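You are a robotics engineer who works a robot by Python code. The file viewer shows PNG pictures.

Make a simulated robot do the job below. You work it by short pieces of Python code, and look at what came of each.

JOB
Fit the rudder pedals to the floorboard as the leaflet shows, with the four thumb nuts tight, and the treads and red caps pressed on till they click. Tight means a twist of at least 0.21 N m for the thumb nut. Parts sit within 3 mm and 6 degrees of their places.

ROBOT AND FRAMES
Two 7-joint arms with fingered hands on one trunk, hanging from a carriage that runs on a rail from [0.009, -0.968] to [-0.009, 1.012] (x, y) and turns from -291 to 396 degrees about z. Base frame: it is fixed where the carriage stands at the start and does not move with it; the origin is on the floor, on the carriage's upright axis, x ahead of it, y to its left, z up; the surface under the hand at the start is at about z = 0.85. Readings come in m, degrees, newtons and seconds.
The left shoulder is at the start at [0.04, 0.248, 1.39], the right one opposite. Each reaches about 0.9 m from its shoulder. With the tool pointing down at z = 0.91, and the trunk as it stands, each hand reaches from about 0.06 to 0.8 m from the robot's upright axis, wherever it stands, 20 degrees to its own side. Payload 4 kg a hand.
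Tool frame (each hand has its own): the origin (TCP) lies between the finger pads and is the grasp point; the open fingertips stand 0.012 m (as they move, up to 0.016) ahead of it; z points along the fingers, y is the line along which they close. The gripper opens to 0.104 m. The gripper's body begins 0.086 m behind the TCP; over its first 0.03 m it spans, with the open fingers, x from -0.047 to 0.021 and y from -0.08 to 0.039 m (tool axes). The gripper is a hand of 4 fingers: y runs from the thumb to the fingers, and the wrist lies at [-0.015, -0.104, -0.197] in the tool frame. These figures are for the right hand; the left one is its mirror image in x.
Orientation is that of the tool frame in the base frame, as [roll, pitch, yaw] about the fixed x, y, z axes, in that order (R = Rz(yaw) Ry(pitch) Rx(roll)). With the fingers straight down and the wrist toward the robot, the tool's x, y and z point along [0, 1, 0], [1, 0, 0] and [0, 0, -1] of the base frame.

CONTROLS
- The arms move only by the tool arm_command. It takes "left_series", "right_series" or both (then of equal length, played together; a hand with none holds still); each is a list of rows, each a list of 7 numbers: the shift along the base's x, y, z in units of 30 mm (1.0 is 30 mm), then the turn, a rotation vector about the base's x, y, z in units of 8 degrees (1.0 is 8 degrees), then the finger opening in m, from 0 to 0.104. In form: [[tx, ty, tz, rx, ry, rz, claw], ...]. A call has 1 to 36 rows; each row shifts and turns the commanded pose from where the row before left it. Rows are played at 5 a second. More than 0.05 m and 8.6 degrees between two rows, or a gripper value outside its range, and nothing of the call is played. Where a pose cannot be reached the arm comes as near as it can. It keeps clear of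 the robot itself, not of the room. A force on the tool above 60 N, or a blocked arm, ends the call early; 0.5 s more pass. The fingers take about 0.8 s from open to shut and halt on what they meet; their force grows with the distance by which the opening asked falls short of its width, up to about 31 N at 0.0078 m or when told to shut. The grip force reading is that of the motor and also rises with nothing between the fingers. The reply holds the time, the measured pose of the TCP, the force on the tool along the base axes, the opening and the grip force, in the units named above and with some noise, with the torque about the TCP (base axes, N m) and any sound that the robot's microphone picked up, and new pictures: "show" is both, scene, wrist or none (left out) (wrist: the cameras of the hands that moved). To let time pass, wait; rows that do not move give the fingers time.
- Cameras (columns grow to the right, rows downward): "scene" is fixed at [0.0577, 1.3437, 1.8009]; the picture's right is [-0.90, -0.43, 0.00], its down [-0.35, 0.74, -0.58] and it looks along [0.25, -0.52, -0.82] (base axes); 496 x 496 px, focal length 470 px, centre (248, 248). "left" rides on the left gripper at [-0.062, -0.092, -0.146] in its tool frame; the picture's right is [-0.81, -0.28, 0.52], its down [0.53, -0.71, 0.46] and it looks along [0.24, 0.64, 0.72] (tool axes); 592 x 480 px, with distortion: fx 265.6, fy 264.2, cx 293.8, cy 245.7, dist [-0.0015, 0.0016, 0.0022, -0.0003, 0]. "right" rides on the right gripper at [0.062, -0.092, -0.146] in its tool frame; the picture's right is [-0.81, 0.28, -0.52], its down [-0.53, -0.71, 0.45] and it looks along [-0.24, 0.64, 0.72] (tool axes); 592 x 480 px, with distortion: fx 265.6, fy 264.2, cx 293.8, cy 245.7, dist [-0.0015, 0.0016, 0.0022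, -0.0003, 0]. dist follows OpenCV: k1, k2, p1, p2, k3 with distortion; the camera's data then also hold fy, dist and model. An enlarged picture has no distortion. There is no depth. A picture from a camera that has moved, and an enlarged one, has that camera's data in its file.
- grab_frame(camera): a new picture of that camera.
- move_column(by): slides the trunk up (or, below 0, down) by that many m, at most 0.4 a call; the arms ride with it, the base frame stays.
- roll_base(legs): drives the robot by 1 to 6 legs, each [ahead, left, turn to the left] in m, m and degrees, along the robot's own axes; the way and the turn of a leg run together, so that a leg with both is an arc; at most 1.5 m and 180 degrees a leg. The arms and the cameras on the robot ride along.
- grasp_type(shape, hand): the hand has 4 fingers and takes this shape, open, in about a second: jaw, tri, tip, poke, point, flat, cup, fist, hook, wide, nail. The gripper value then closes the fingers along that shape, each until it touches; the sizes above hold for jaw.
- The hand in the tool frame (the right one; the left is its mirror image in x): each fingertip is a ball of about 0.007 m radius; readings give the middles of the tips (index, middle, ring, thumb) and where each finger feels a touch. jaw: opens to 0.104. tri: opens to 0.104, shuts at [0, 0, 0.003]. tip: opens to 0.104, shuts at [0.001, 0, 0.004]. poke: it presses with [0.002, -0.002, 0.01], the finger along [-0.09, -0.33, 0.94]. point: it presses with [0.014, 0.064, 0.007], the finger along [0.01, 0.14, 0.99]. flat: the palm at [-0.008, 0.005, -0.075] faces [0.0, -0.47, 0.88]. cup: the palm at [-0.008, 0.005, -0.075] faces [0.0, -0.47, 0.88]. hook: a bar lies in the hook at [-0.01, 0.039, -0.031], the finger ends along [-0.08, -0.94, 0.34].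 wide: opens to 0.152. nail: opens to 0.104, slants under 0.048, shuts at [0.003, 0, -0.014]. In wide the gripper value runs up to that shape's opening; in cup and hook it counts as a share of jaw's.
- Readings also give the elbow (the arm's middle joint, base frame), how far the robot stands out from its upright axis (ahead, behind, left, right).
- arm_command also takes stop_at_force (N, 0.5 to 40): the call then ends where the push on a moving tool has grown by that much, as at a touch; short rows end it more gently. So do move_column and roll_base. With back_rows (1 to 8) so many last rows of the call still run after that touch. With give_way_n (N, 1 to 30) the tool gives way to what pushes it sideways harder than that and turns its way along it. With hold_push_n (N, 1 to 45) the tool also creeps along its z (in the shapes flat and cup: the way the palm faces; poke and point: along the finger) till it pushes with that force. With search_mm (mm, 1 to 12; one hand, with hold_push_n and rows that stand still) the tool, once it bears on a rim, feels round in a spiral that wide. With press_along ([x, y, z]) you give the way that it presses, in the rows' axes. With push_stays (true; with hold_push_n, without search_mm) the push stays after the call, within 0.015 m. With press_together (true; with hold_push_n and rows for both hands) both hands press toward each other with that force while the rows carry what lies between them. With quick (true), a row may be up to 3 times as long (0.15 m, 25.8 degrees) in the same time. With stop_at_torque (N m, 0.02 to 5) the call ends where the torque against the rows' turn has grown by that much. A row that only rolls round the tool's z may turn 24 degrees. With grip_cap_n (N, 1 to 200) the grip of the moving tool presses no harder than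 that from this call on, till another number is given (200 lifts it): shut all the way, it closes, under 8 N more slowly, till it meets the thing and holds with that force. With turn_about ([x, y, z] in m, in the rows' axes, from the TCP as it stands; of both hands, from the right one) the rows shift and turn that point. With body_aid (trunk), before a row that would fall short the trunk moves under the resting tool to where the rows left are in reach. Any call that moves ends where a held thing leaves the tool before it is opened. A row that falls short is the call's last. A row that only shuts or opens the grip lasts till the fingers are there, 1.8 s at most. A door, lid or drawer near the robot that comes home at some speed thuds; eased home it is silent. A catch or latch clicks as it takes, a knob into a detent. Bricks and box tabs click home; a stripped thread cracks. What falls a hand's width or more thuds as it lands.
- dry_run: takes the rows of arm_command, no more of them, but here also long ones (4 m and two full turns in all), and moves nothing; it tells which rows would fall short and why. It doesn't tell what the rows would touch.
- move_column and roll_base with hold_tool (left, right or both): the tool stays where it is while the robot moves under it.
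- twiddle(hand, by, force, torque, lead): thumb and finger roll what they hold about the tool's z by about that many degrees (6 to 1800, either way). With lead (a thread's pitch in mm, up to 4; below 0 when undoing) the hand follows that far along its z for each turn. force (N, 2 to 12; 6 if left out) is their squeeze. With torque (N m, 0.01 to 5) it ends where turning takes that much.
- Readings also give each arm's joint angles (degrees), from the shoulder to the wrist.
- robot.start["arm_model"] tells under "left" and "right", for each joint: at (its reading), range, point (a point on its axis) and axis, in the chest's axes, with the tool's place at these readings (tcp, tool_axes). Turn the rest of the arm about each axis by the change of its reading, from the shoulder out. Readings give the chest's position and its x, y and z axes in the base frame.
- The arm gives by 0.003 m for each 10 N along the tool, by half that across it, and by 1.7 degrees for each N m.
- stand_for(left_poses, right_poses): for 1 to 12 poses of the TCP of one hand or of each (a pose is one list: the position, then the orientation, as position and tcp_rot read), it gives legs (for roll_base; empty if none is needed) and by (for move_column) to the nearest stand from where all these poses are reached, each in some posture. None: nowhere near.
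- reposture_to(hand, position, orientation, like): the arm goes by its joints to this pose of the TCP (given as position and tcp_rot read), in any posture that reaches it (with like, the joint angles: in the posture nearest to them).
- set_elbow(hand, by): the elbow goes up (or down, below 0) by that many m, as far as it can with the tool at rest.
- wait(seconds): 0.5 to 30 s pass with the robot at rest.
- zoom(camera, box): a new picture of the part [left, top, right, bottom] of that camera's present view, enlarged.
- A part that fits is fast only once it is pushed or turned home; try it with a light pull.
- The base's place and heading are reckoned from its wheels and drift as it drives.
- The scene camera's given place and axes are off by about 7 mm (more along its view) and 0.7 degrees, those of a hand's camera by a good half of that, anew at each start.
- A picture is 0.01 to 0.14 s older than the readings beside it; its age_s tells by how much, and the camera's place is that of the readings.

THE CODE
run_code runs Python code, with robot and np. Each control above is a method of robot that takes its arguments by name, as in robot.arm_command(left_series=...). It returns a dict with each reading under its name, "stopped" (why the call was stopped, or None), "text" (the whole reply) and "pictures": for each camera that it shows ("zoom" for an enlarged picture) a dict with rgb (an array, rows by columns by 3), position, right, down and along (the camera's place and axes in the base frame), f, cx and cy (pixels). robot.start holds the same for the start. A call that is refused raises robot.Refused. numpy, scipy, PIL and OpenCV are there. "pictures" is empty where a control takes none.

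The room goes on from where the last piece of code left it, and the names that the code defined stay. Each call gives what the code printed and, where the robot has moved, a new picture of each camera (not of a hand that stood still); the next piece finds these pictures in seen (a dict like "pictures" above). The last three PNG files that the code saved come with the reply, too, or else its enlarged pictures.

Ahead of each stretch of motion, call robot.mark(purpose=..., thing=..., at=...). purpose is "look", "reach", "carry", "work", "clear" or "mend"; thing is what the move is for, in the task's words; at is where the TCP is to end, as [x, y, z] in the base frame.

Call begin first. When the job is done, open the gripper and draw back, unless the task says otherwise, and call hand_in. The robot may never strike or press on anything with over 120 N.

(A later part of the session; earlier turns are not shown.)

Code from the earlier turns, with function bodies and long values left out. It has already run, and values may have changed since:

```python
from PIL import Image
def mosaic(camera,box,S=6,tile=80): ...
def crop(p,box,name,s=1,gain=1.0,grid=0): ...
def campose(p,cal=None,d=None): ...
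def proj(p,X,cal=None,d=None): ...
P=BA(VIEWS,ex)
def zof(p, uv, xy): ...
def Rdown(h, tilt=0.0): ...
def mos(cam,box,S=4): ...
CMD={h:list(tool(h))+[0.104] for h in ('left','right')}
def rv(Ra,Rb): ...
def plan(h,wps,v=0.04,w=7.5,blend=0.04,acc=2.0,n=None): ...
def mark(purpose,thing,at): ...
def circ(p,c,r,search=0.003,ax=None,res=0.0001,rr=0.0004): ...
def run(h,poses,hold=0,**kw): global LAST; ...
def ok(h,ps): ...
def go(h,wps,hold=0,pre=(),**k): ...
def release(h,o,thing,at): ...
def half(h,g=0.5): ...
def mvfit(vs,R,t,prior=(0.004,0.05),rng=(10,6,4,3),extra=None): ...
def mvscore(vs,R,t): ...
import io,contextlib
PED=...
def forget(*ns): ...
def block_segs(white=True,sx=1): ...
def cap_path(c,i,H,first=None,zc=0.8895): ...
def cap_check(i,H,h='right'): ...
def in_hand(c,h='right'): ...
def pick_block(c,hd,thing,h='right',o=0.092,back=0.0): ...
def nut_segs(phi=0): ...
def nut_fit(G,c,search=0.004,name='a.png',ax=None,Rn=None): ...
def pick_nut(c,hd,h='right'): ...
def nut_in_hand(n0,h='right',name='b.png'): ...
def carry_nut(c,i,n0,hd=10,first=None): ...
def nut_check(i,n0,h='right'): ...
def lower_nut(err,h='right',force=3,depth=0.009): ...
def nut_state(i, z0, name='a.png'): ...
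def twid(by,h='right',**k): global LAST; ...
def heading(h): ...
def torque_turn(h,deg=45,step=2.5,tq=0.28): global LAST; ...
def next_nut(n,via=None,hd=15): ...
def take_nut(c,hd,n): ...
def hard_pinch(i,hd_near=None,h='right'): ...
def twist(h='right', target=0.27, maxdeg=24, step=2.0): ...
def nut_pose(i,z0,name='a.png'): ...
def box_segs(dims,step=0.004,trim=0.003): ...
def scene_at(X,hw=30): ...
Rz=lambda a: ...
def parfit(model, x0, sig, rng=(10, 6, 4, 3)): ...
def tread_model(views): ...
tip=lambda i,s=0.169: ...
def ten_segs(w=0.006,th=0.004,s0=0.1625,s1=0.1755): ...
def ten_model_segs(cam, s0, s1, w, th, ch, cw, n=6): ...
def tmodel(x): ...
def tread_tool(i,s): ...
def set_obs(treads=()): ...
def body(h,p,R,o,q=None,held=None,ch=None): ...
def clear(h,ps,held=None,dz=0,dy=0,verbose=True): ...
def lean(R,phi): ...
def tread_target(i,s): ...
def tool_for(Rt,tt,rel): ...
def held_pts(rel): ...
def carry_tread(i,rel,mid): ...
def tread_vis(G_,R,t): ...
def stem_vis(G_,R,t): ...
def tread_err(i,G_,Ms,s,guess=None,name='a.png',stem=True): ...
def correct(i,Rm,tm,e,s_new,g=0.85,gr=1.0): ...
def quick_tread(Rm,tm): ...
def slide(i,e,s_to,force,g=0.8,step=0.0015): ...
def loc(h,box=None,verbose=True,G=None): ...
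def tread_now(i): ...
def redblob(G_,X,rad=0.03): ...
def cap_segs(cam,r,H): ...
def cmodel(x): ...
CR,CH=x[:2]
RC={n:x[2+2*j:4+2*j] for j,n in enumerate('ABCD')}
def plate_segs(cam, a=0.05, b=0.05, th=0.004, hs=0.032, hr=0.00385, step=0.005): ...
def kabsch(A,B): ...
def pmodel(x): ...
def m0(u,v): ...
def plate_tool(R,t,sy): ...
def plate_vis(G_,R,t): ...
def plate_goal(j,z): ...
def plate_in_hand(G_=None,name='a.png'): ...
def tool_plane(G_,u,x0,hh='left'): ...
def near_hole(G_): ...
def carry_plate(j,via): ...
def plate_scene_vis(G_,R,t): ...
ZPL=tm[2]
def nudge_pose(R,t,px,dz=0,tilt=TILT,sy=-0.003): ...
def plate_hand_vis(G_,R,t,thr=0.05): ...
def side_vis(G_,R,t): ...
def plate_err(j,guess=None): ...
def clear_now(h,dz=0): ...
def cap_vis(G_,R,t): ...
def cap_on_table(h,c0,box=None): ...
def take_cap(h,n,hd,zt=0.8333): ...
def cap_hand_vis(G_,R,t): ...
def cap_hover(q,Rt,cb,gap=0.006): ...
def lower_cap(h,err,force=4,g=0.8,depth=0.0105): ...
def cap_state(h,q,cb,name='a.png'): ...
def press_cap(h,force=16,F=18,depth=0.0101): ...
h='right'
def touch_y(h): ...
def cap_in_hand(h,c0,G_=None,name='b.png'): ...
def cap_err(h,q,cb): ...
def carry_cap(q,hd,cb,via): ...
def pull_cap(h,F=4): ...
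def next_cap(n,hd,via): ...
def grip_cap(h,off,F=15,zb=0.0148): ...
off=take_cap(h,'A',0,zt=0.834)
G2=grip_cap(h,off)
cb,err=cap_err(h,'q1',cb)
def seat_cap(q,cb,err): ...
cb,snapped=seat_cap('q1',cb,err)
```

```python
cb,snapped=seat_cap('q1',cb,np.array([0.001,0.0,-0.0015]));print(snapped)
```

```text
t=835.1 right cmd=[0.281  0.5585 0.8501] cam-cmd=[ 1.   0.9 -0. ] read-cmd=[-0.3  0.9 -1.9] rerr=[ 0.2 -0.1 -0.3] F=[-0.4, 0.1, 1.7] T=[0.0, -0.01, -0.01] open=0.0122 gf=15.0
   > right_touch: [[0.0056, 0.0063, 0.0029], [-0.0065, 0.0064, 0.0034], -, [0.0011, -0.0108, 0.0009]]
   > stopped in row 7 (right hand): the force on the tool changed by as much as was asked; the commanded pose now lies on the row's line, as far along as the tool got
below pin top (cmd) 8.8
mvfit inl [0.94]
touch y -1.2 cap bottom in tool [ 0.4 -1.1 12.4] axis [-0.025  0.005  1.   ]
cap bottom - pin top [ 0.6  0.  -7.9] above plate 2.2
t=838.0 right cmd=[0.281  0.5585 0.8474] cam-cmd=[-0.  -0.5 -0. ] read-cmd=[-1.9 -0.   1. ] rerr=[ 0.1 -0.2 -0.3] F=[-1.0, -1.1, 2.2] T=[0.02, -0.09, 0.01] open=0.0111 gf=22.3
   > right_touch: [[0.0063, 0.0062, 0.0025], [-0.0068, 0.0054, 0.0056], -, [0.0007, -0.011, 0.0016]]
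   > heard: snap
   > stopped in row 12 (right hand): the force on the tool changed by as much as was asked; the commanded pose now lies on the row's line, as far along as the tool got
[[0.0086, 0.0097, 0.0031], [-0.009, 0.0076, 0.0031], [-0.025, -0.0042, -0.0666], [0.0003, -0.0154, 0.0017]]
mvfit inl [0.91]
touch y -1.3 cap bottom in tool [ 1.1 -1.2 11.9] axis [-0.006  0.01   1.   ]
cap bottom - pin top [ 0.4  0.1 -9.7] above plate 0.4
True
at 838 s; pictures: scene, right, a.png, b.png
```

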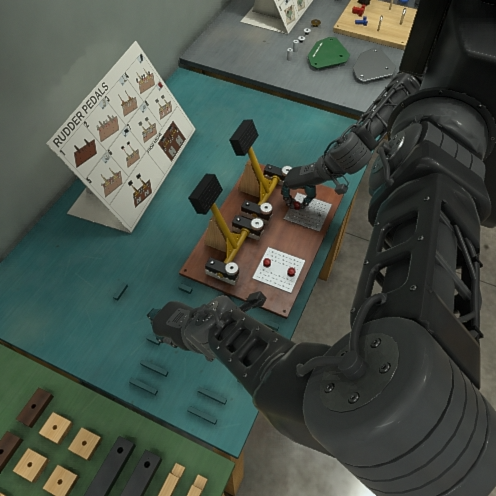

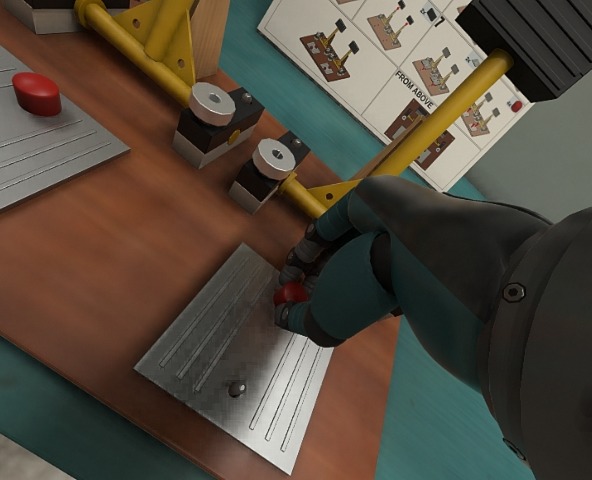

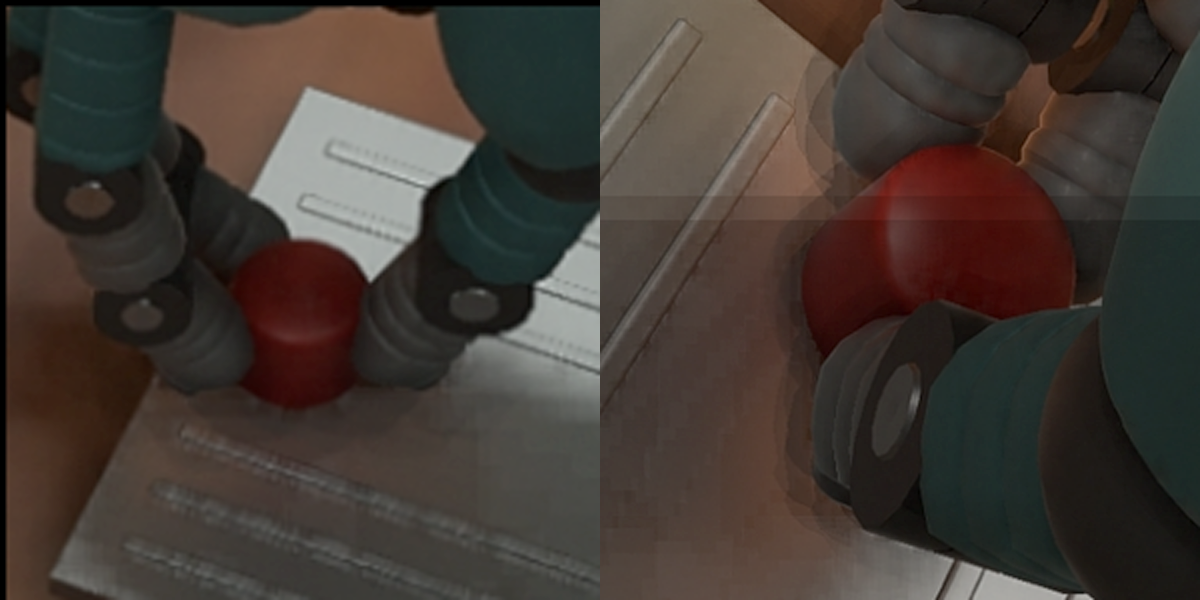

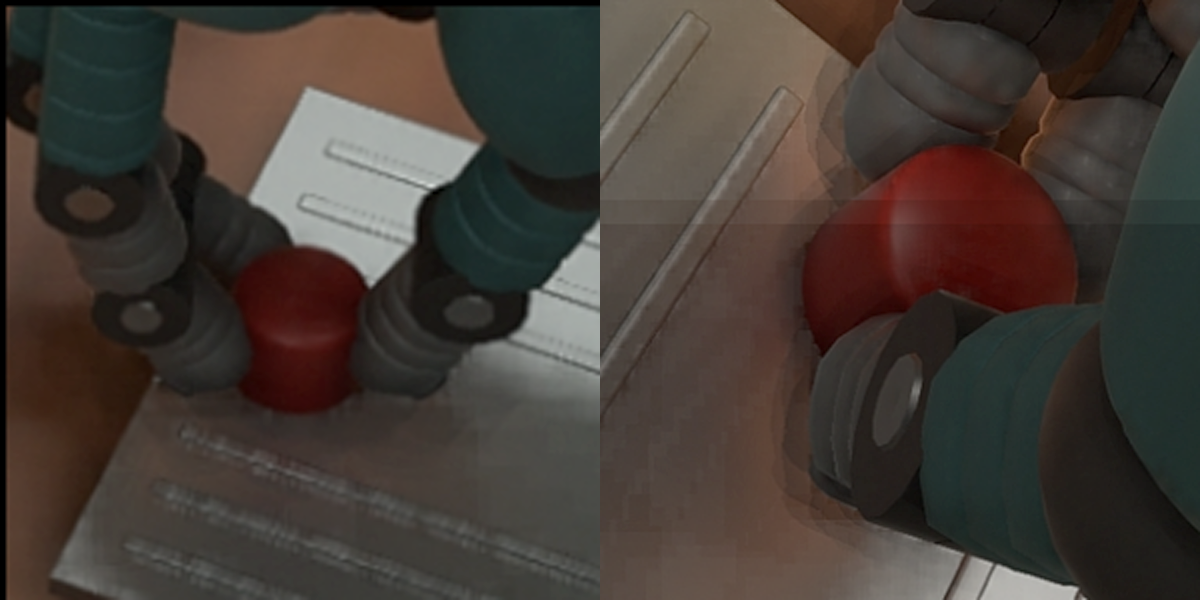

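```python
r=pull_cap(h,4.5);cb,e=cap_state(h,'q1',cb)
for hd_ in (-20,0,20): clear('right',[(np.r_[RC['C'],z],Rdown(hd_),0.045) for z in (0.89,0.834)])
for hd_ in (0,20,40): clear('right',[(P['q2']+[0,0,z],Rdown(hd_),0.02) for z in (0.05,0.003)])
```

```text
t=839.9 right cmd=[0.281  0.5585 0.8474] cam-cmd=[-0.3  0.6 -0.6] read-cmd=[-2.4  0.4  1.3] rerr=[ 0.3 -0.1 -0.2] F=[-2.7, 1.3, -0.2] T=[0.0, -0.06, 0.05] open=0.0104 gf=22.1
   > right_touch: [[0.0049, 0.0085, 0.003], [-0.0064, 0.0049, 0.0038], -, [0.0008, -0.0113, 0.0]]
   > stopped in row 7 (right hand): the force on the tool changed by as much as was asked; the commanded pose now lies on the row's line, as far along as the tool got
mvfit inl [0.97]
touch y -1.4 cap bottom in tool [ 0.9 -1.3 11.5] axis [-0.004  0.005  1.   ]
cap bottom - pin top [-0.1  0.4 -9. ] above plate 1.1
2 rows; joint margin 21 [('cam', 'nuts', 279, 1), ('knuck', 'nuts', 286, 1), ('palm', 'nuts', 288, 1), ('finger', 'nuts', 290, 1), ('fl2', 'nuts', 304, 1), ('thumb', 'nuts', 305, 0)] [ -9.  87. -72. 113. -38. -46. 140.]
2 rows; joint margin 25 [('finger', 'nuts', 277, 1), ('knuck', 'nuts', 278, 1), ('palm', 'nuts', 291, 1), ('thumb', 'nuts', 314, 0), ('cam', 'nuts', 318, 1), ('fl2', 'nuts', 318, 1)] [ -7.  89. -75. 109. -58. -35. 143.]
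2 rows; joint margin 16 [('finger', 'nuts', 267, 1), ('knuck', 'nuts', 270, 1), ('palm', 'nuts', 292, 1), ('thumb', 'nuts', 322, 0), ('fl2', 'nuts', 327, 1), ('fl', 'nuts', 348, 1)] [ -5.  90. -75. 105. -88. -25. 155.]
2 rows; joint margin 15 [('knuck', 'nuts', 76, 1), ('finger', 'nuts', 89, 1), ('knuck', 'stem1', 104, 1), ('palm', 'nuts', 108, 1), ('finger', 'stem1', 108, 1), ('knuck', 'post1', 126, 1)] [-14.  40. -62. 121. -33. -68.  79.]
2 rows; joint margin 13 [('knuck', 'nuts', 78, 1), ('finger', 'nuts', 89, 1), ('knuck', 'stem1', 101, 1), ('palm', 'nuts', 103, 1), ('finger', 'stem1', 106, 1), ('knuck', 'post1', 122, 1)] [ -7.  48. -68. 122. -25. -56.  67.]
2 rows; joint margin 13 [('knuck', 'nuts', 78, 1), ('finger', 'nuts', 89, 1), ('palm', 'nuts', 97, 1), ('knuck', 'stem1', 100, 1), ('finger', 'stem1', 108, 1), ('knuck', 'post1', 122, 1)] [ -3.  53. -68. 122. -12. -43.  47.]
at 840 s; pictures: scene, a.png
```

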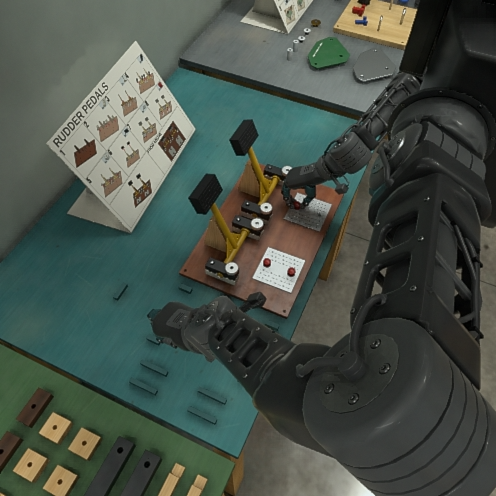

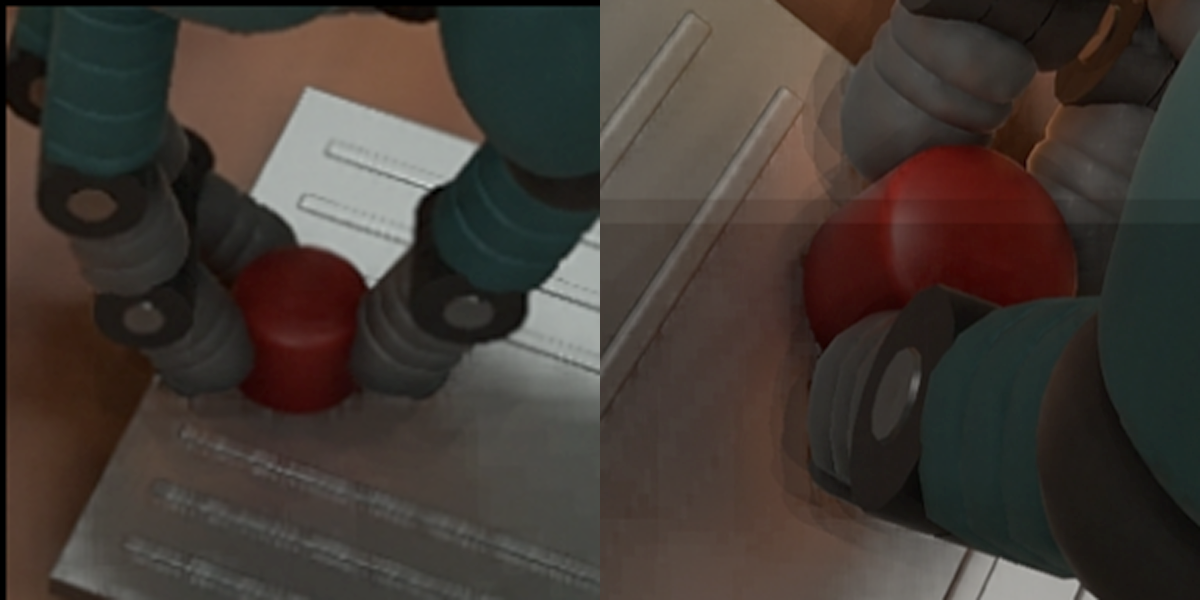

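```python
forget('q1')
next_cap('C',-15,[([0.245,0.47,0.90],Rdown(4),None)])
off=take_cap(h,'C',-15,zt=0.8345);G2=grip_cap(h,off,zb=0.0152);cb,ax=cap_in_hand(h,np.array([0,0,0.014]),G2,'a.png')
```

```text
t=841.3 right cmd=[0.281  0.5585 0.8474] cam-cmd=[ 1.3 -0.6  0.9] read-cmd=[ 0.1 -2.1  0.2] rerr=[ 0.1 -0.1 -0.2] F=[-0.2, -0.9, 0.8] T=[0.03, 0.02, 0.0] open=0.0403 gf=0.1
   > right_mean force: [-0.69, 0.51, -0.1]
   > right_touch: [-, -, -, [0.0043, -0.0332, 0.011]]
12 rows; joint margin 10 [('finger', 'nuts', 27, 1), ('finger', 'stem1', 47, 0), ('knuck', 'nuts', 57, 0), ('knuck', 'stem1', 58, 0), ('knuck', 'post1', 64, 0), ('finger', 'post1', 70, 0)] [ -2.  93. -80. 118. -42. -44. 140.]
t=844.3 right cmd=[0.1892 0.197  0.866 ] cam-cmd=[-2.3  1.4  0.2] read-cmd=[-2.4  0.4  0.3] rerr=[-0.1  0.2  0.3] F=[0.2, 0.3, -0.4] T=[0.05, 0.04, 0.01] open=0.0477 gf=0.2
[-7.9, 93.6, -74.9, 118.6, -42.4, -44.4, 141.2]
inl [0.88]
cap [0.1897 0.1973 0.0001] [0.5 0.2]
t=845.5 right cmd=[0.1911 0.1962 0.8344] cam-cmd=[-1.1  0.2  0.3] read-cmd=[0.1 1.  0.8] rerr=[-0.   0.   0.3] F=[-0.2, 1.0, -0.1] T=[-0.01, -0.01, 0.0] open=0.0425 gf=0.1
inl [0.95]
cap [0.1888 0.1969 0.0001] [-0.4 -0.2]
cap bottom in tool [ 0.1 -1.2 15.6] [[0.0091, 0.0276, 0.004], [-0.0094, 0.0281, 0.004], [-0.0254, -0.0071, -0.0545], [-0.0002, -0.0285, 0.0024]]
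t=847.4 right cmd=[0.1911 0.1962 0.8344] cam-cmd=[-1.8  0.5  0.5] read-cmd=[-1.4  1.5  0.6] rerr=[-0.   0.1  0.3] F=[0.0, -0.5, 1.3] T=[-0.03, 0.01, -0.02] open=0.0113 gf=10.7
   > right_mean force: [-0.16, 0.17, 0.47]
   > right_touch: [[0.0048, 0.0074, 0.0044], [-0.0072, 0.0081, 0.004], -, [-0.0003, -0.0089, 0.005]]
[[0.0085, 0.0101, 0.0034], [-0.009, 0.0118, 0.003], [-0.0252, -0.0072, -0.0566], [-0.0002, -0.0157, 0.0024]]
mvfit inl [0.91]
touch y 0.5 cap bottom in tool [-1.   0.1 16.9] axis [ 0.008 -0.014  1.   ]
at 847 s; pictures: scene, right, a.png
```

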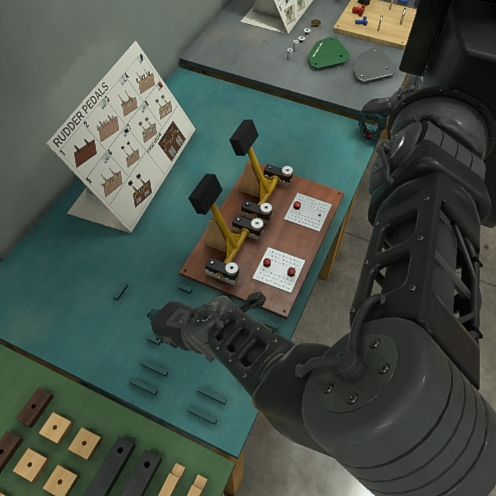

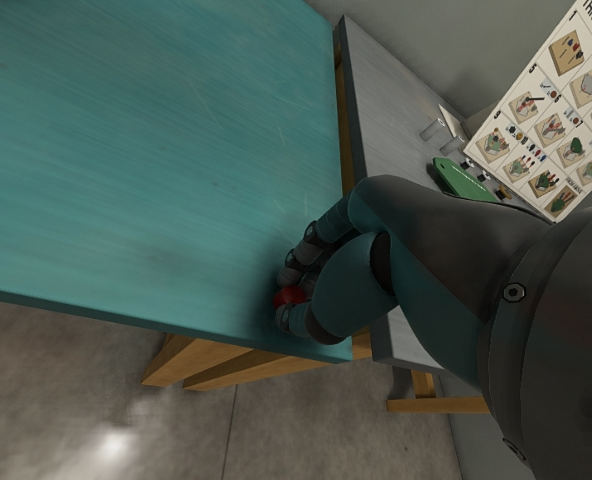

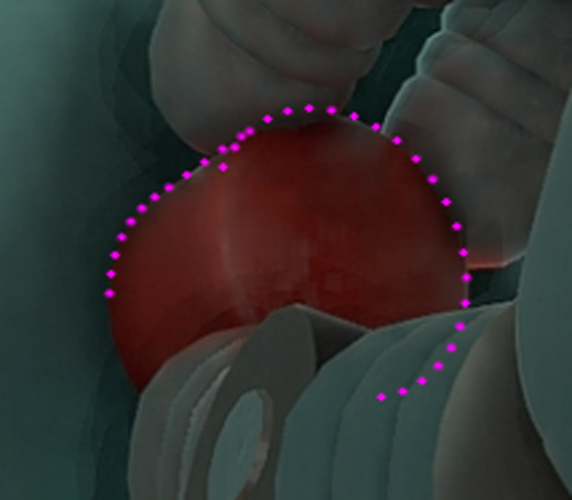

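```python
p,R,o=CMD[h];p=p-[0,0,0.0024]
r=run(h,[(CMD[h][0],R,0.03),(p,R,0.032),(p,R,0.032)])
r=run(h,[(p,R,0.0)]*2,grip_cap_n=15)
if r[h+'_gripper_force']<9: r=run(h,[(p,R,0.0)]*2,grip_cap_n=15)
print(r[h+'_fingertips']);cb,ax=cap_in_hand(h,np.array([0,0,0.0135]),None,'a.png')
```

```text
t=849.0 right cmd=[0.1911 0.1962 0.832 ] cam-cmd=[-2.   0.9  2.2] read-cmd=[-1.6  0.6  1.9] rerr=[-0.1  0.2  0.2] F=[0.3, -0.3, -0.5] T=[-0.01, 0.01, 0.0] open=0.0315 gf=0.0
t=850.5 right cmd=[0.1911 0.1962 0.832 ] cam-cmd=[-2.   0.9  2.2] read-cmd=[-1.7  0.7  1.8] rerr=[-0.1  0.2  0.2] F=[0.6, -1.1, 0.9] T=[-0.02, 0.02, 0.0] open=0.0119 gf=10.6
   > right_mean force: [-0.01, 0.06, -0.14]
   > right_touch: [[0.0052, 0.0085, 0.0028], [-0.0058, 0.0108, 0.0028], -, [0.0011, -0.0068, 0.0019]]
[[0.0085, 0.012, 0.004], [-0.0078, 0.0147, 0.0042], [-0.0249, -0.0061, -0.059], [0.0014, -0.0136, 0.0031]]
mvfit inl [0.91]
touch y 2.3 cap bottom in tool [-0.8  2.4 12.8] axis [0.012 0.009 1.   ]
at 850 s; pictures: scene, a.png
```

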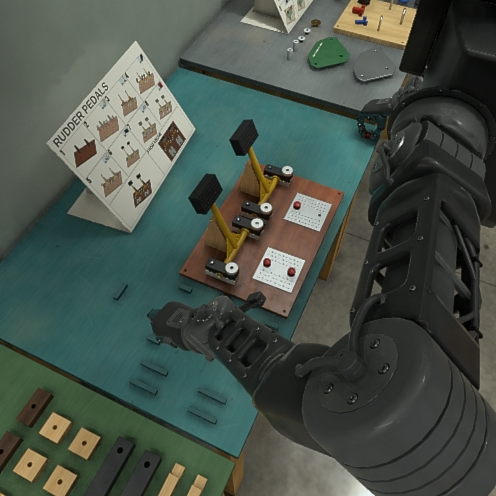

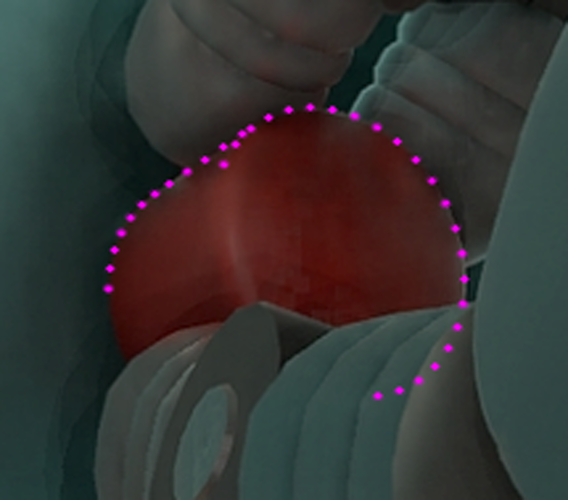

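```python
ph=carry_cap('q2',15,cb,lambda Rt:[([0.205,0.42,0.895],Rdown(5),None)])
cb,err=cap_err(h,'q2',cb)
```

```text
14 rows; joint margin 10 [('knuck', 'nuts', 85, 13), ('finger', 'nuts', 96, 10), ('knuck', 'stem1', 109, 13), ('thumb', 'nuts', 112, 9), ('palm', 'nuts', 113, 13), ('finger', 'stem1', 122, 13)] [ -9.  47. -67. 125. -27. -61.  70.]
t=853.6 right cmd=[0.2123 0.5588 0.8636] cam-cmd=[ 0.2  2.5 -0.5] read-cmd=[0.8 2.4 0.4] rerr=[ 0.1 -0.2 -0.3] F=[0.0, 0.3, -0.1] T=[-0.01, -0.04, -0.01] open=0.0115 gf=10.4
   > right_touch: [[0.0051, 0.0091, 0.0023], [-0.0062, 0.0118, 0.0032], -, [0.0002, -0.0073, 0.0018]]
[2.6, 49.1, -79.0, 125.2, -26.3, -65.3, 78.4]
locate [-0.1 -0.8 -0.1 -0.2  0.1 -0.1] {'c1': (0.1, 0.0), 'T2': (0.6, 0.0), 'T3': (0.4, 0.0)}
mvfit inl [0.91]
touch y 2.5 cap bottom in tool [-1.8  2.5 12.7] axis [0.012 0.005 1.   ]
err hand [0.6 0.8 5.6]
mvfit inl [0.88, 0.82]
err both [1.1 0.7 4.9] [-0.005 -0.01   1.   ]
at 854 s; pictures: scene, right, a.png
```

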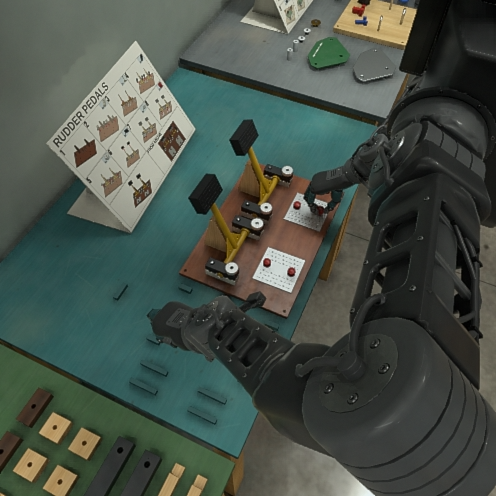

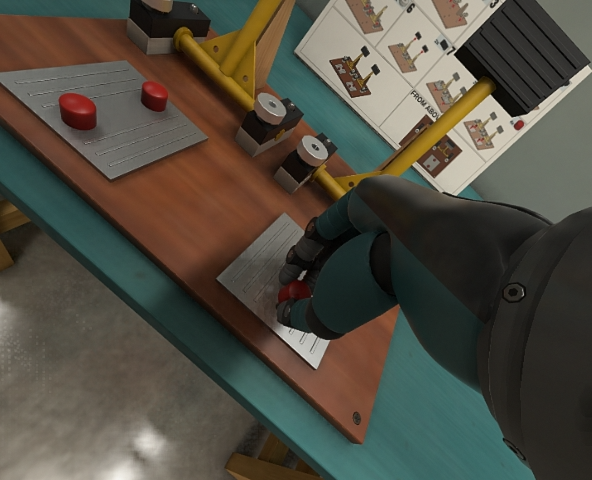

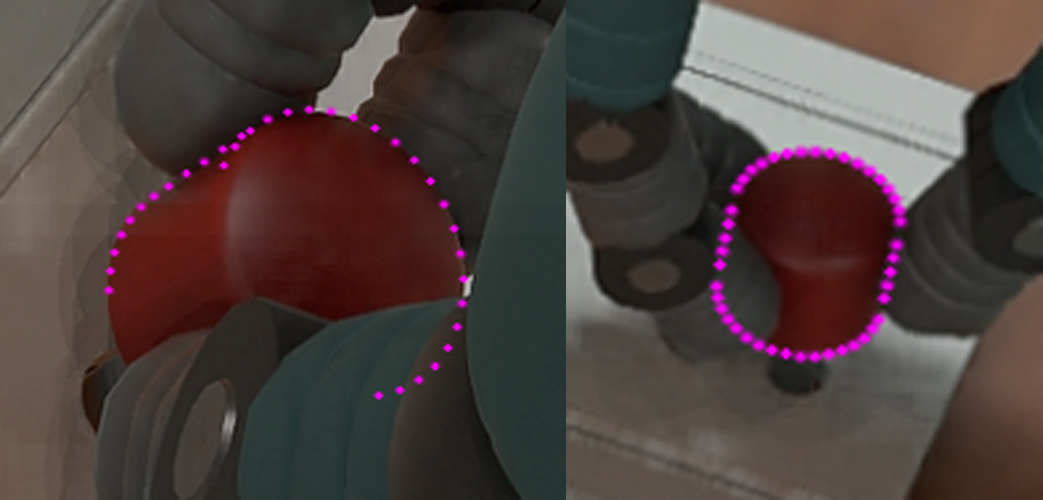

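```python
cb,snapped=seat_cap('q2',cb,err);print(snapped)
```

```text
t=856.5 right cmd=[0.2116 0.5582 0.8483] cam-cmd=[0.6 2.2 0.7] read-cmd=[0.3 1.7 0.1] rerr=[-0.  -0.1 -0.1] F=[1.0, -0.5, 2.5] T=[-0.01, -0.04, -0.01] open=0.0126 gf=11.2
   > right_touch: [[0.0046, 0.0094, 0.0017], [-0.007, 0.0114, 0.0037], -, [-0.0004, -0.0067, 0.0023]]
below pin top (cmd) 10.0
mvfit inl [0.91]
touch y 2.9 cap bottom in tool [-2.1  2.9 12.5] axis [0.003 0.002 1.   ]
cap bottom - pin top [ 0.1  0.1 -8.9] above plate 1.3
t=859.4 right cmd=[0.2116 0.5582 0.8483] cam-cmd=[-0.4  2.1  1.1] read-cmd=[ 1.   1.6 -1.7] rerr=[ 0.3 -0.2 -0. ] F=[-0.3, 0.3, 1.2] T=[0.01, -0.03, 0.03] open=0.0108 gf=22.4
   > right_touch: [[0.0051, 0.0089, 0.002], [-0.0065, 0.0127, 0.0052], -, [-0.0011, -0.0063, 0.0031]]
   > heard: snap
   > stopped in row 12 (right hand): the force on the tool changed by as much as was asked; the commanded pose now lies on the row's line, as far along as the tool got
[[0.0082, 0.0121, 0.004], [-0.0105, 0.0147, 0.0034], [-0.0246, -0.0035, -0.0647], [-0.0006, -0.0112, 0.0017]]
too few landmarks ['c1']
mvfit inl [0.75]
touch y 3.2 cap bottom in tool [-2.3  3.3 12.1] axis [-0.004  0.01   1.   ]
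cap bottom - pin top [ 0.2  0.4 -7.5] above plate 2.6
True
at 859 s; pictures: scene, right, a.png, b.png
```

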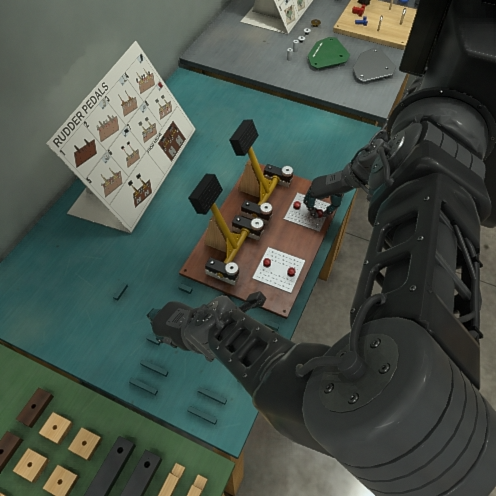

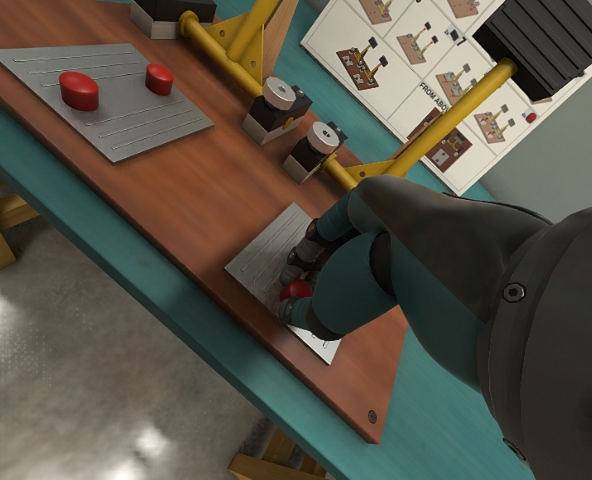

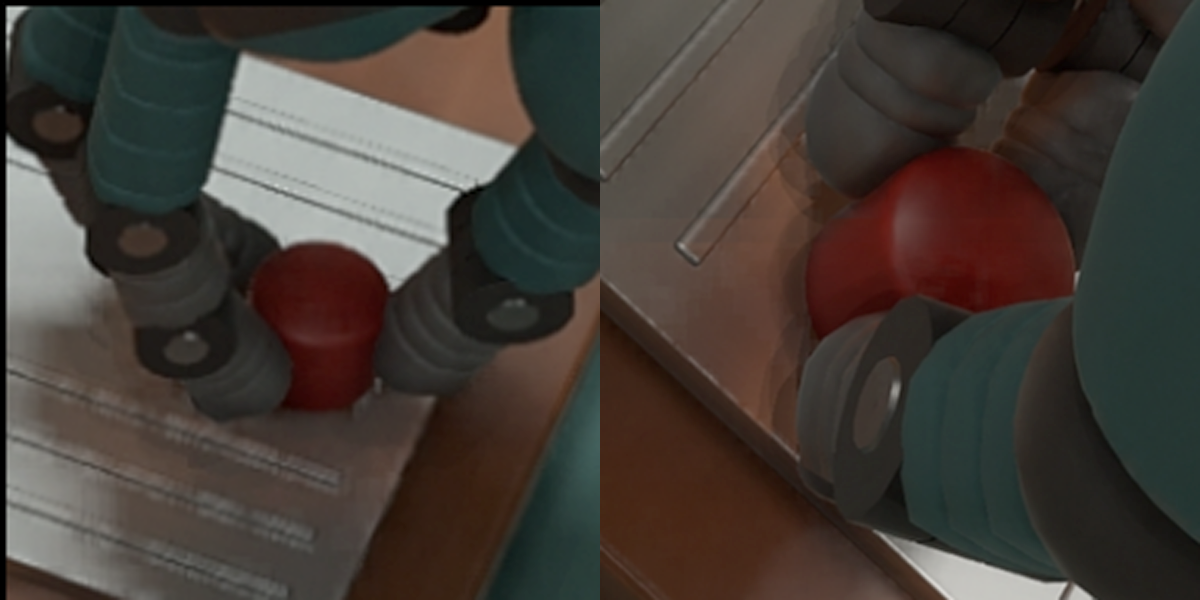

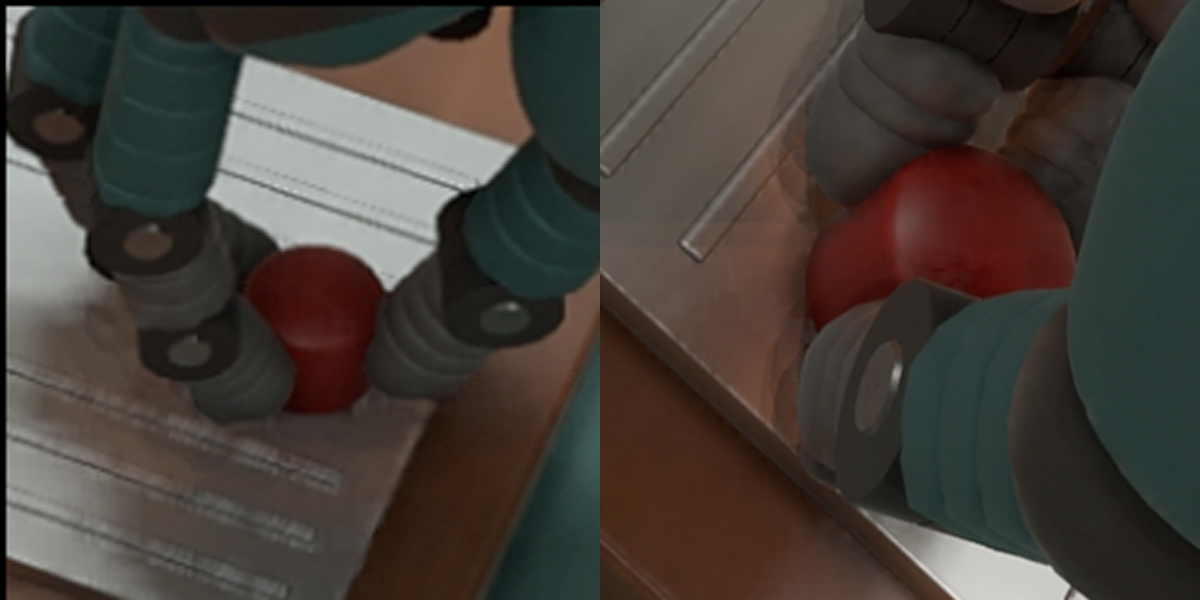

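```python
r=pull_cap(h,4);cb,e=cap_state(h,'q2',cb)
```

```text
t=860.8 right cmd=[0.2116 0.5582 0.8483] cam-cmd=[ 0.3  0.8 -0.3] read-cmd=[ 0.8  1.4 -1.7] rerr=[-0.1 -0.4  0.1] F=[-1.6, 2.9, -1.4] T=[-0.03, -0.03, 0.03] open=0.0107 gf=22.2
   > right_touch: [[0.005, 0.0098, 0.0026], [-0.0072, 0.0123, 0.0042], -, [0.0002, -0.0067, 0.0021]]
   > stopped in row 5 (right hand): the force on the tool changed by as much as was asked; the commanded pose now lies on the row's line, as far along as the tool got
mvfit inl [0.81]
touch y 3.3 cap bottom in tool [-2.1  3.4 12.1] axis [0.004 0.012 1.   ]
cap bottom - pin top [ 0.2 -0.2 -9.8] above plate 0.3
at 861 s; pictures: scene, a.png
```

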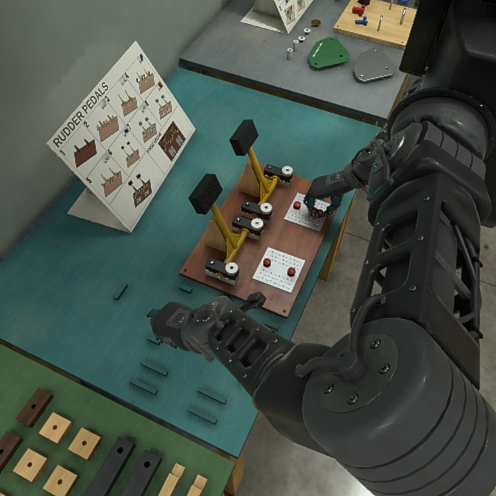

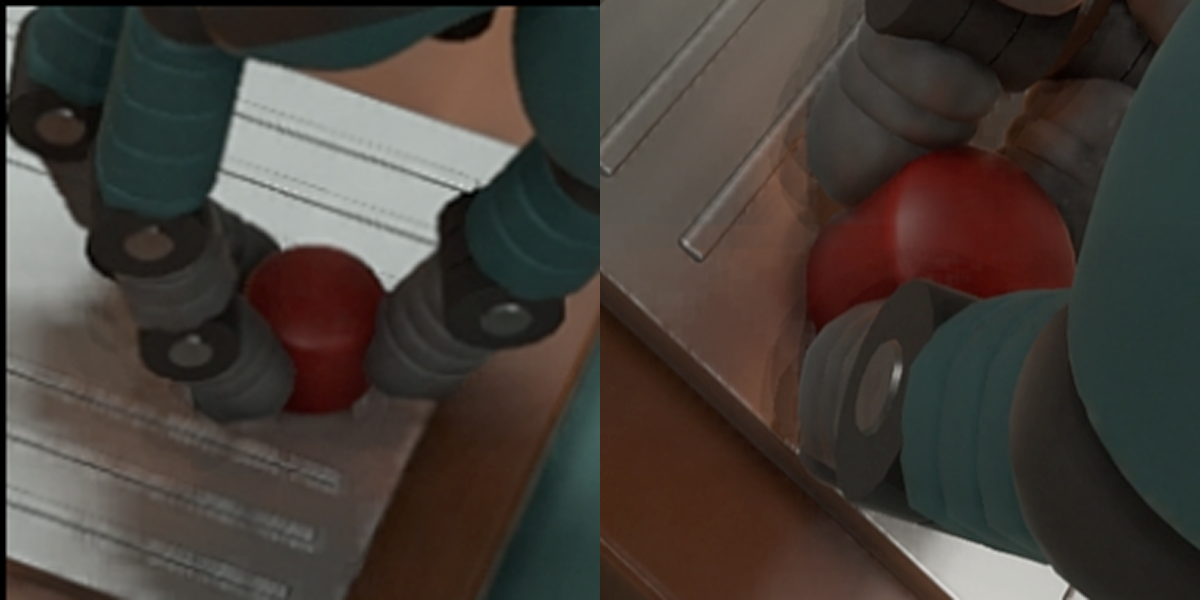

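```python
p=CMD[h][0].copy();park=[0.29,0.34,1.0]
release(h,0.042,'red cap',park);half(h,0.7);forget('q2')
r=go(h,[([p[0],p[1],0.895],None,None),([0.235,0.46,0.95],Rdown(22),0.07),(park,Rdown(30),0.09)],blend=0.05,hold=1)
GF=loc('right',box=[0,0,592,480]);crop(GF,[0,0,1700,1500],'a.png',0.9,1.25)
MF=mosaic('scene',[160,105,360,325]);MF['cam']='scene';crop(MF,[0,0,3000,3000],'b.png',1.1,1.2)
```

```text
t=862.1 right cmd=[0.2116 0.5582 0.8483] cam-cmd=[ 0.5  0.1 -0.1] read-cmd=[ 0.5  0.7 -0. ] rerr=[-0.3 -0.3 -0.1] F=[0.0, 0.0, 0.7] T=[0.03, -0.05, -0.01] open=0.0442 gf=0.0
   > right_mean force: [-0.47, 0.5, 0.16]
   > right_touch: [[0.0118, 0.0301, 0.0128], -, -, -]
t=864.5 right cmd=[0.29 0.34 1.  ] cam-cmd=[ 0.9  2.  -0.6] read-cmd=[ 0.6  2.  -2.2] rerr=[ 0.1  0.2 -0. ] F=[1.1, -1.2, 0.1] T=[-0.01, 0.05, 0.0] open=0.0889 gf=0.0
locate [-0.4 -0.5 -1.7 -0.9  1.2 -0.5] {'c1': (0.1, 0.88), 'T1': (0.4, 0.0)}
at 865 s; pictures: scene, right, a.png, b.png
```

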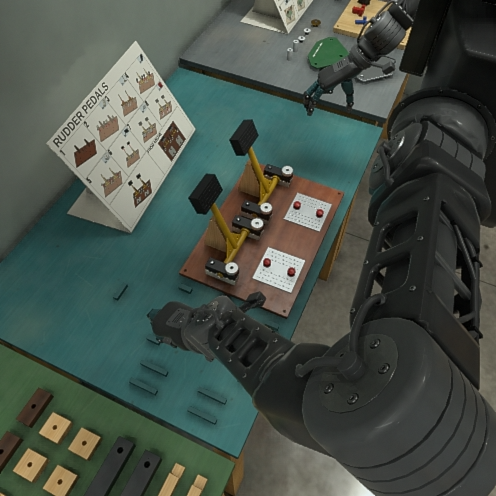

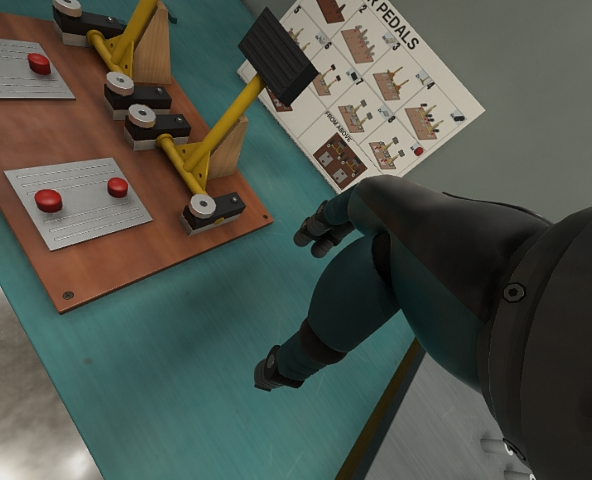

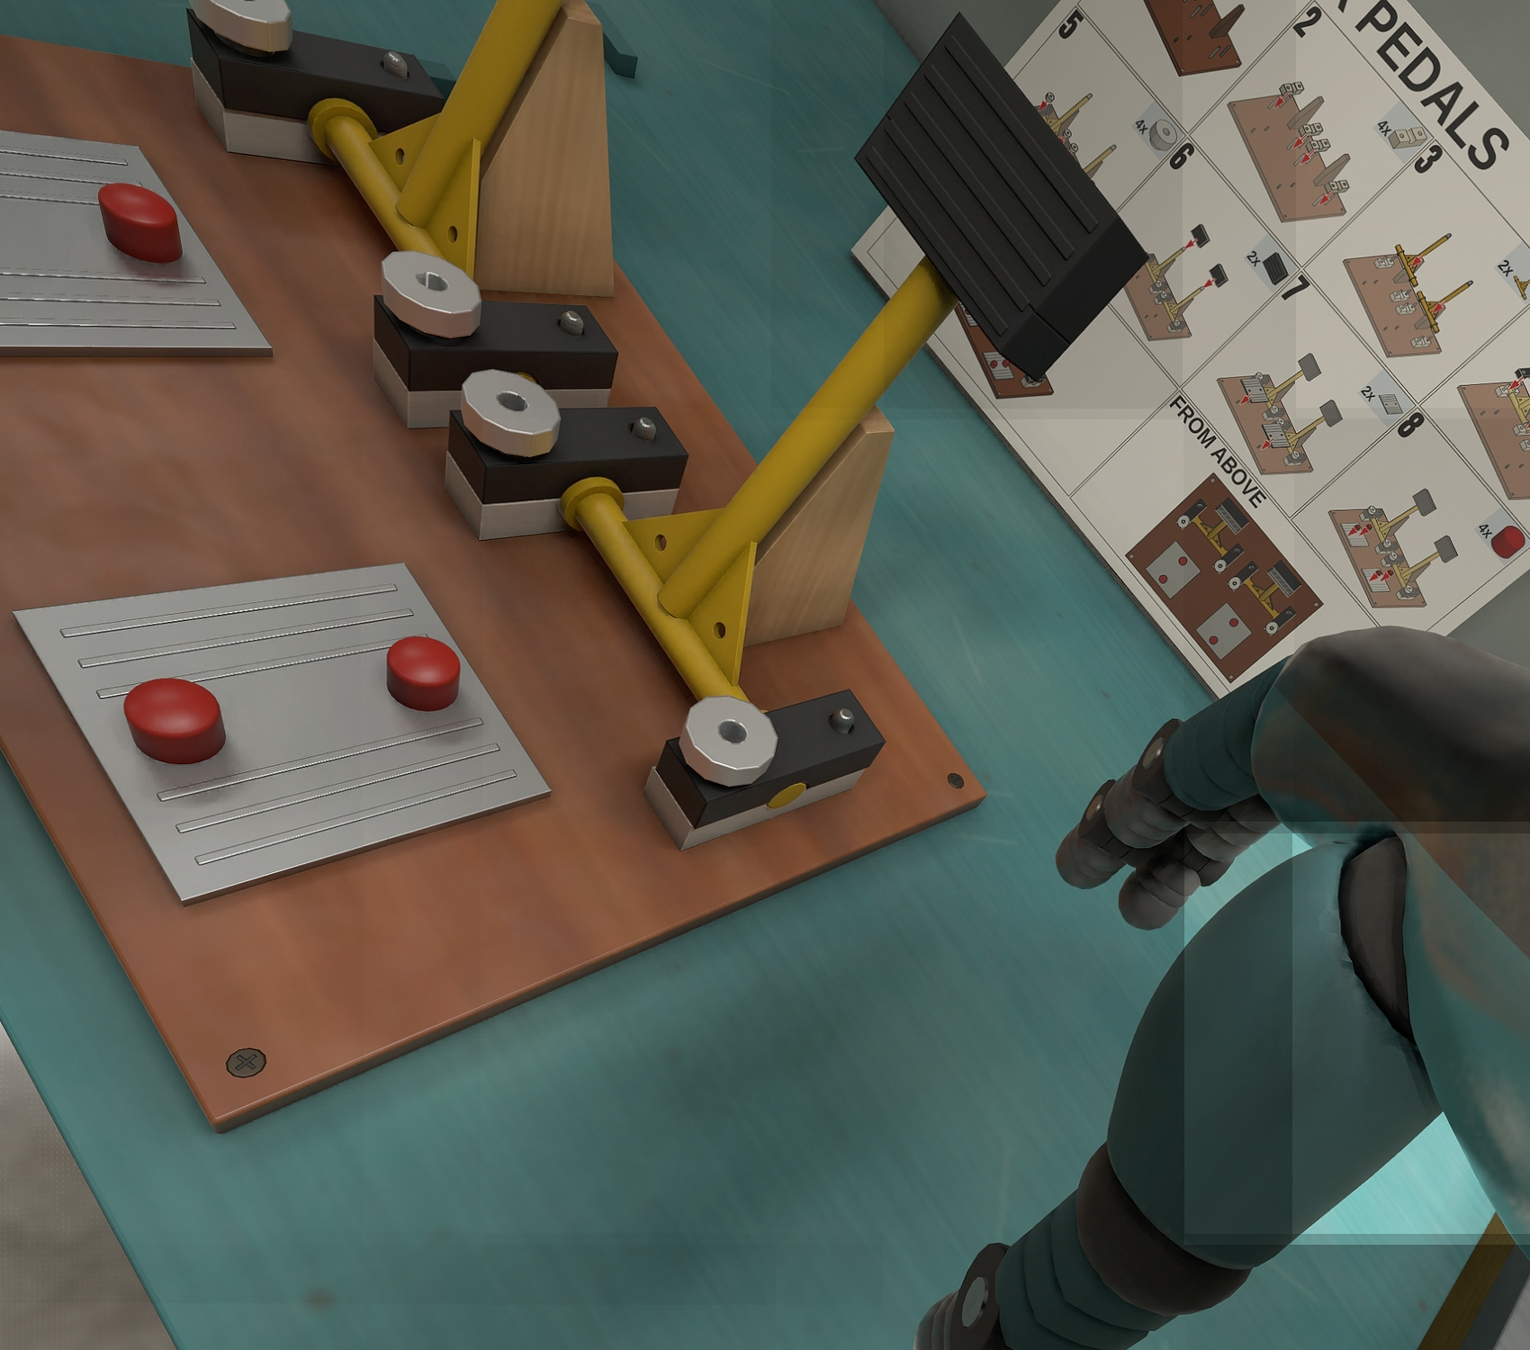

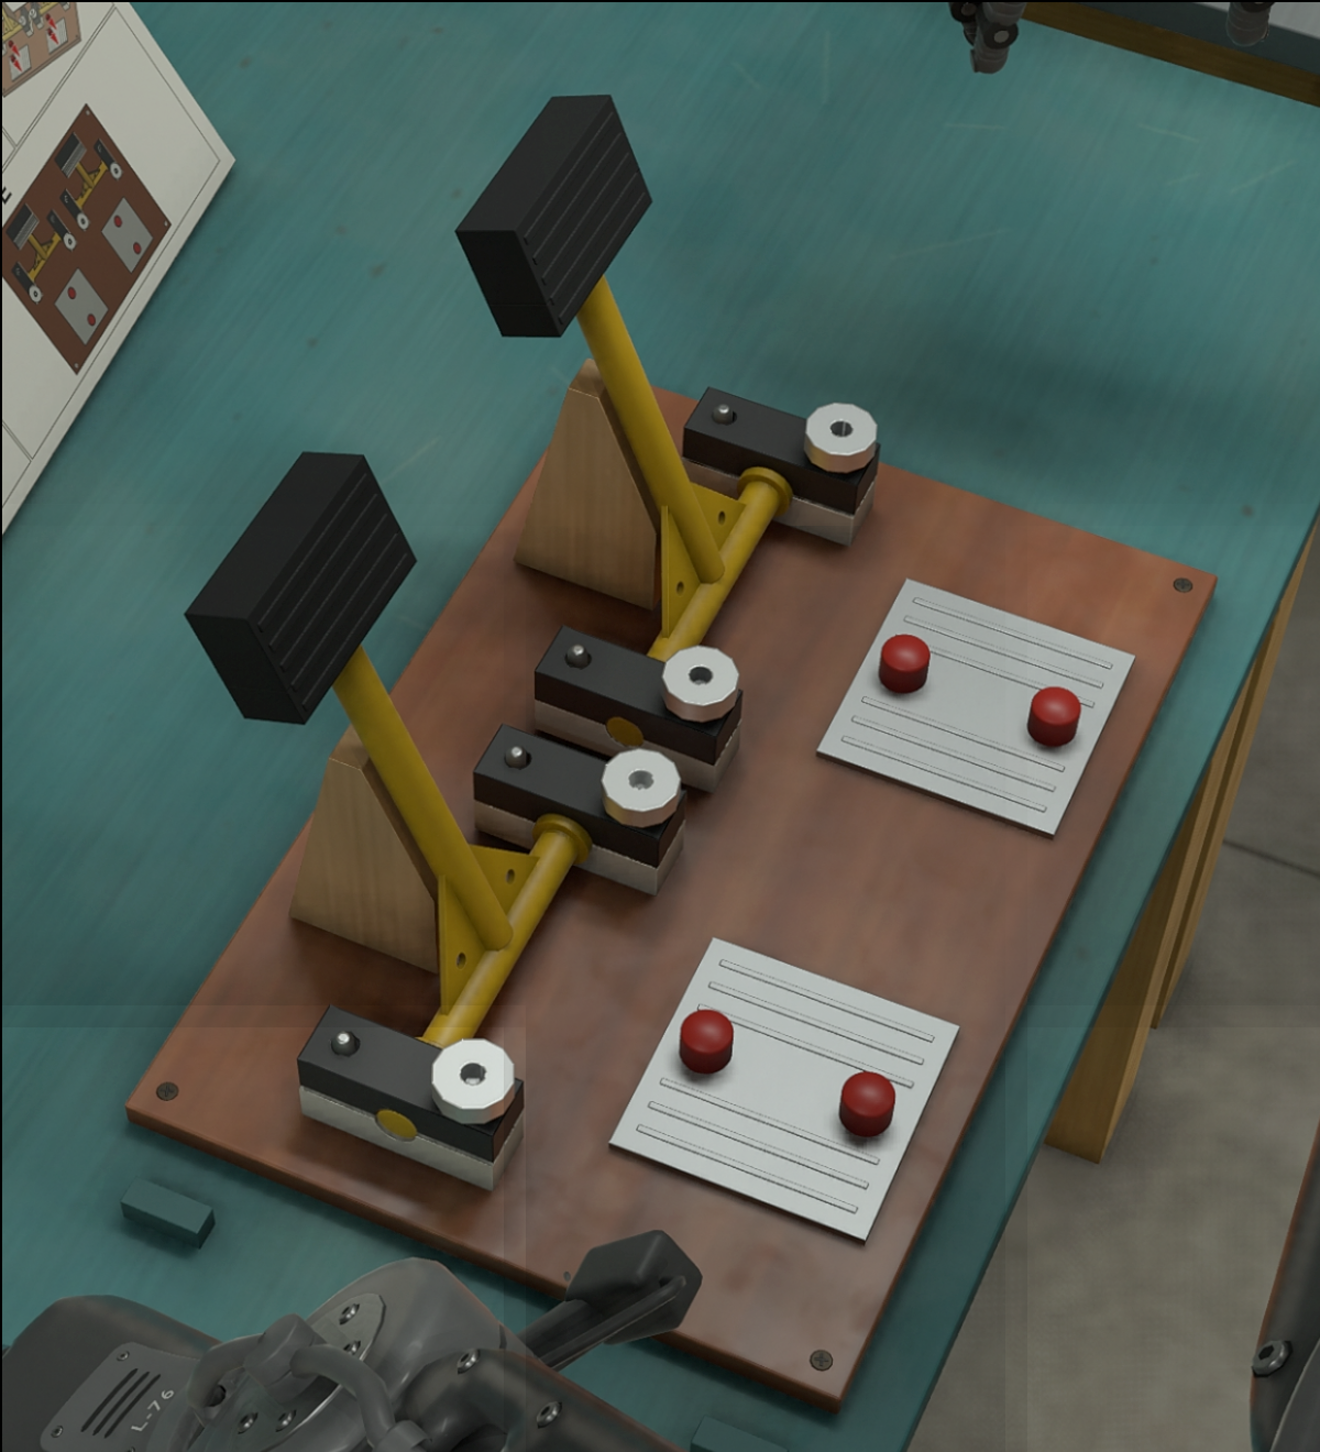

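```python
for q in ('q1','q2','q3','q4'):
    md=lambda x:[(MF,[s+np.r_[P[q][:2],x[0]] for s in cap_segs(campose(MF)[1]-P[q],CR,CH)])]
    with contextlib.redirect_stdout(io.StringIO()): x=parfit(md,[0.835],[0.003],rng=(6,4,3))
    print(q,'cap bottom above plate mm',round((x[0]-ZPL)*1000,1))
for i in (1,2,3,4):
    a=circ(MF,P['T%d'%i],0.0147,0.003,rr=0.0002);print('nut',i,'top z',round(zof(MF,proj(MF,a[0]),P['S%d'%i][:2])[2],4),a[2])
for j in (1,2):
    with contextlib.redirect_stdout(io.StringIO()): Rm,tm=mvfit([(MF,plate_vis)],*plate_goal(j,0.8347),prior=(0.001,0.02));Rt_,tt_=mvfit([(MF,tread_vis)],*tread_target(j,0.1595),prior=(0.001,0.04))
    Rg,tg=plate_goal(j,0.8347);print('plate',j,np.round((tm-tg)*1000,1),np.round(np.degrees(rv(Rg,Rm)),1),'tread',np.round((tt_-PED[j][1])@PED[j][0]*1000,1),np.round(np.degrees(rv(tread_target(j,0)[0],Rt_)),1))
now=robot.grab_frame(camera='scene')['pictures']['scene']['rgb'];st=robot.start['pictures']['scene']['rgb']
Image.fromarray(np.hstack([st,now])).resize((1984,992),Image.BICUBIC).save('a.png')
u=proj(MF,(P['T2']+P['T3'])/2);crop(MF,[u[0]-160,u[1]-130,u[0]+110,u[1]+150],'b.png',3,1.2)
```

```text
q1 cap bottom above plate mm 0.3
q2 cap bottom above plate mm 0.3
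q3 cap bottom above plate mm 0.4
q4 cap bottom above plate mm 0.2
nut 1 top z 0.8828 0.9
nut 2 top z 0.8826 0.88
nut 3 top z 0.8829 0.85
nut 4 top z 0.8828 0.85
plate 1 [-0.4  0.1 -0.2] [-0.   0.2  0.4] tread [159.7  -0.1  -0.2] [-0.3 -0.2 -0.6]
plate 2 [-0.3 -0.1 -0. ] [-0.1  0.4  0.9] tread [159.5   0.1   0. ] [-0.4 -0.2 -1. ]
at 865 s; pictures: a.png, b.png
```

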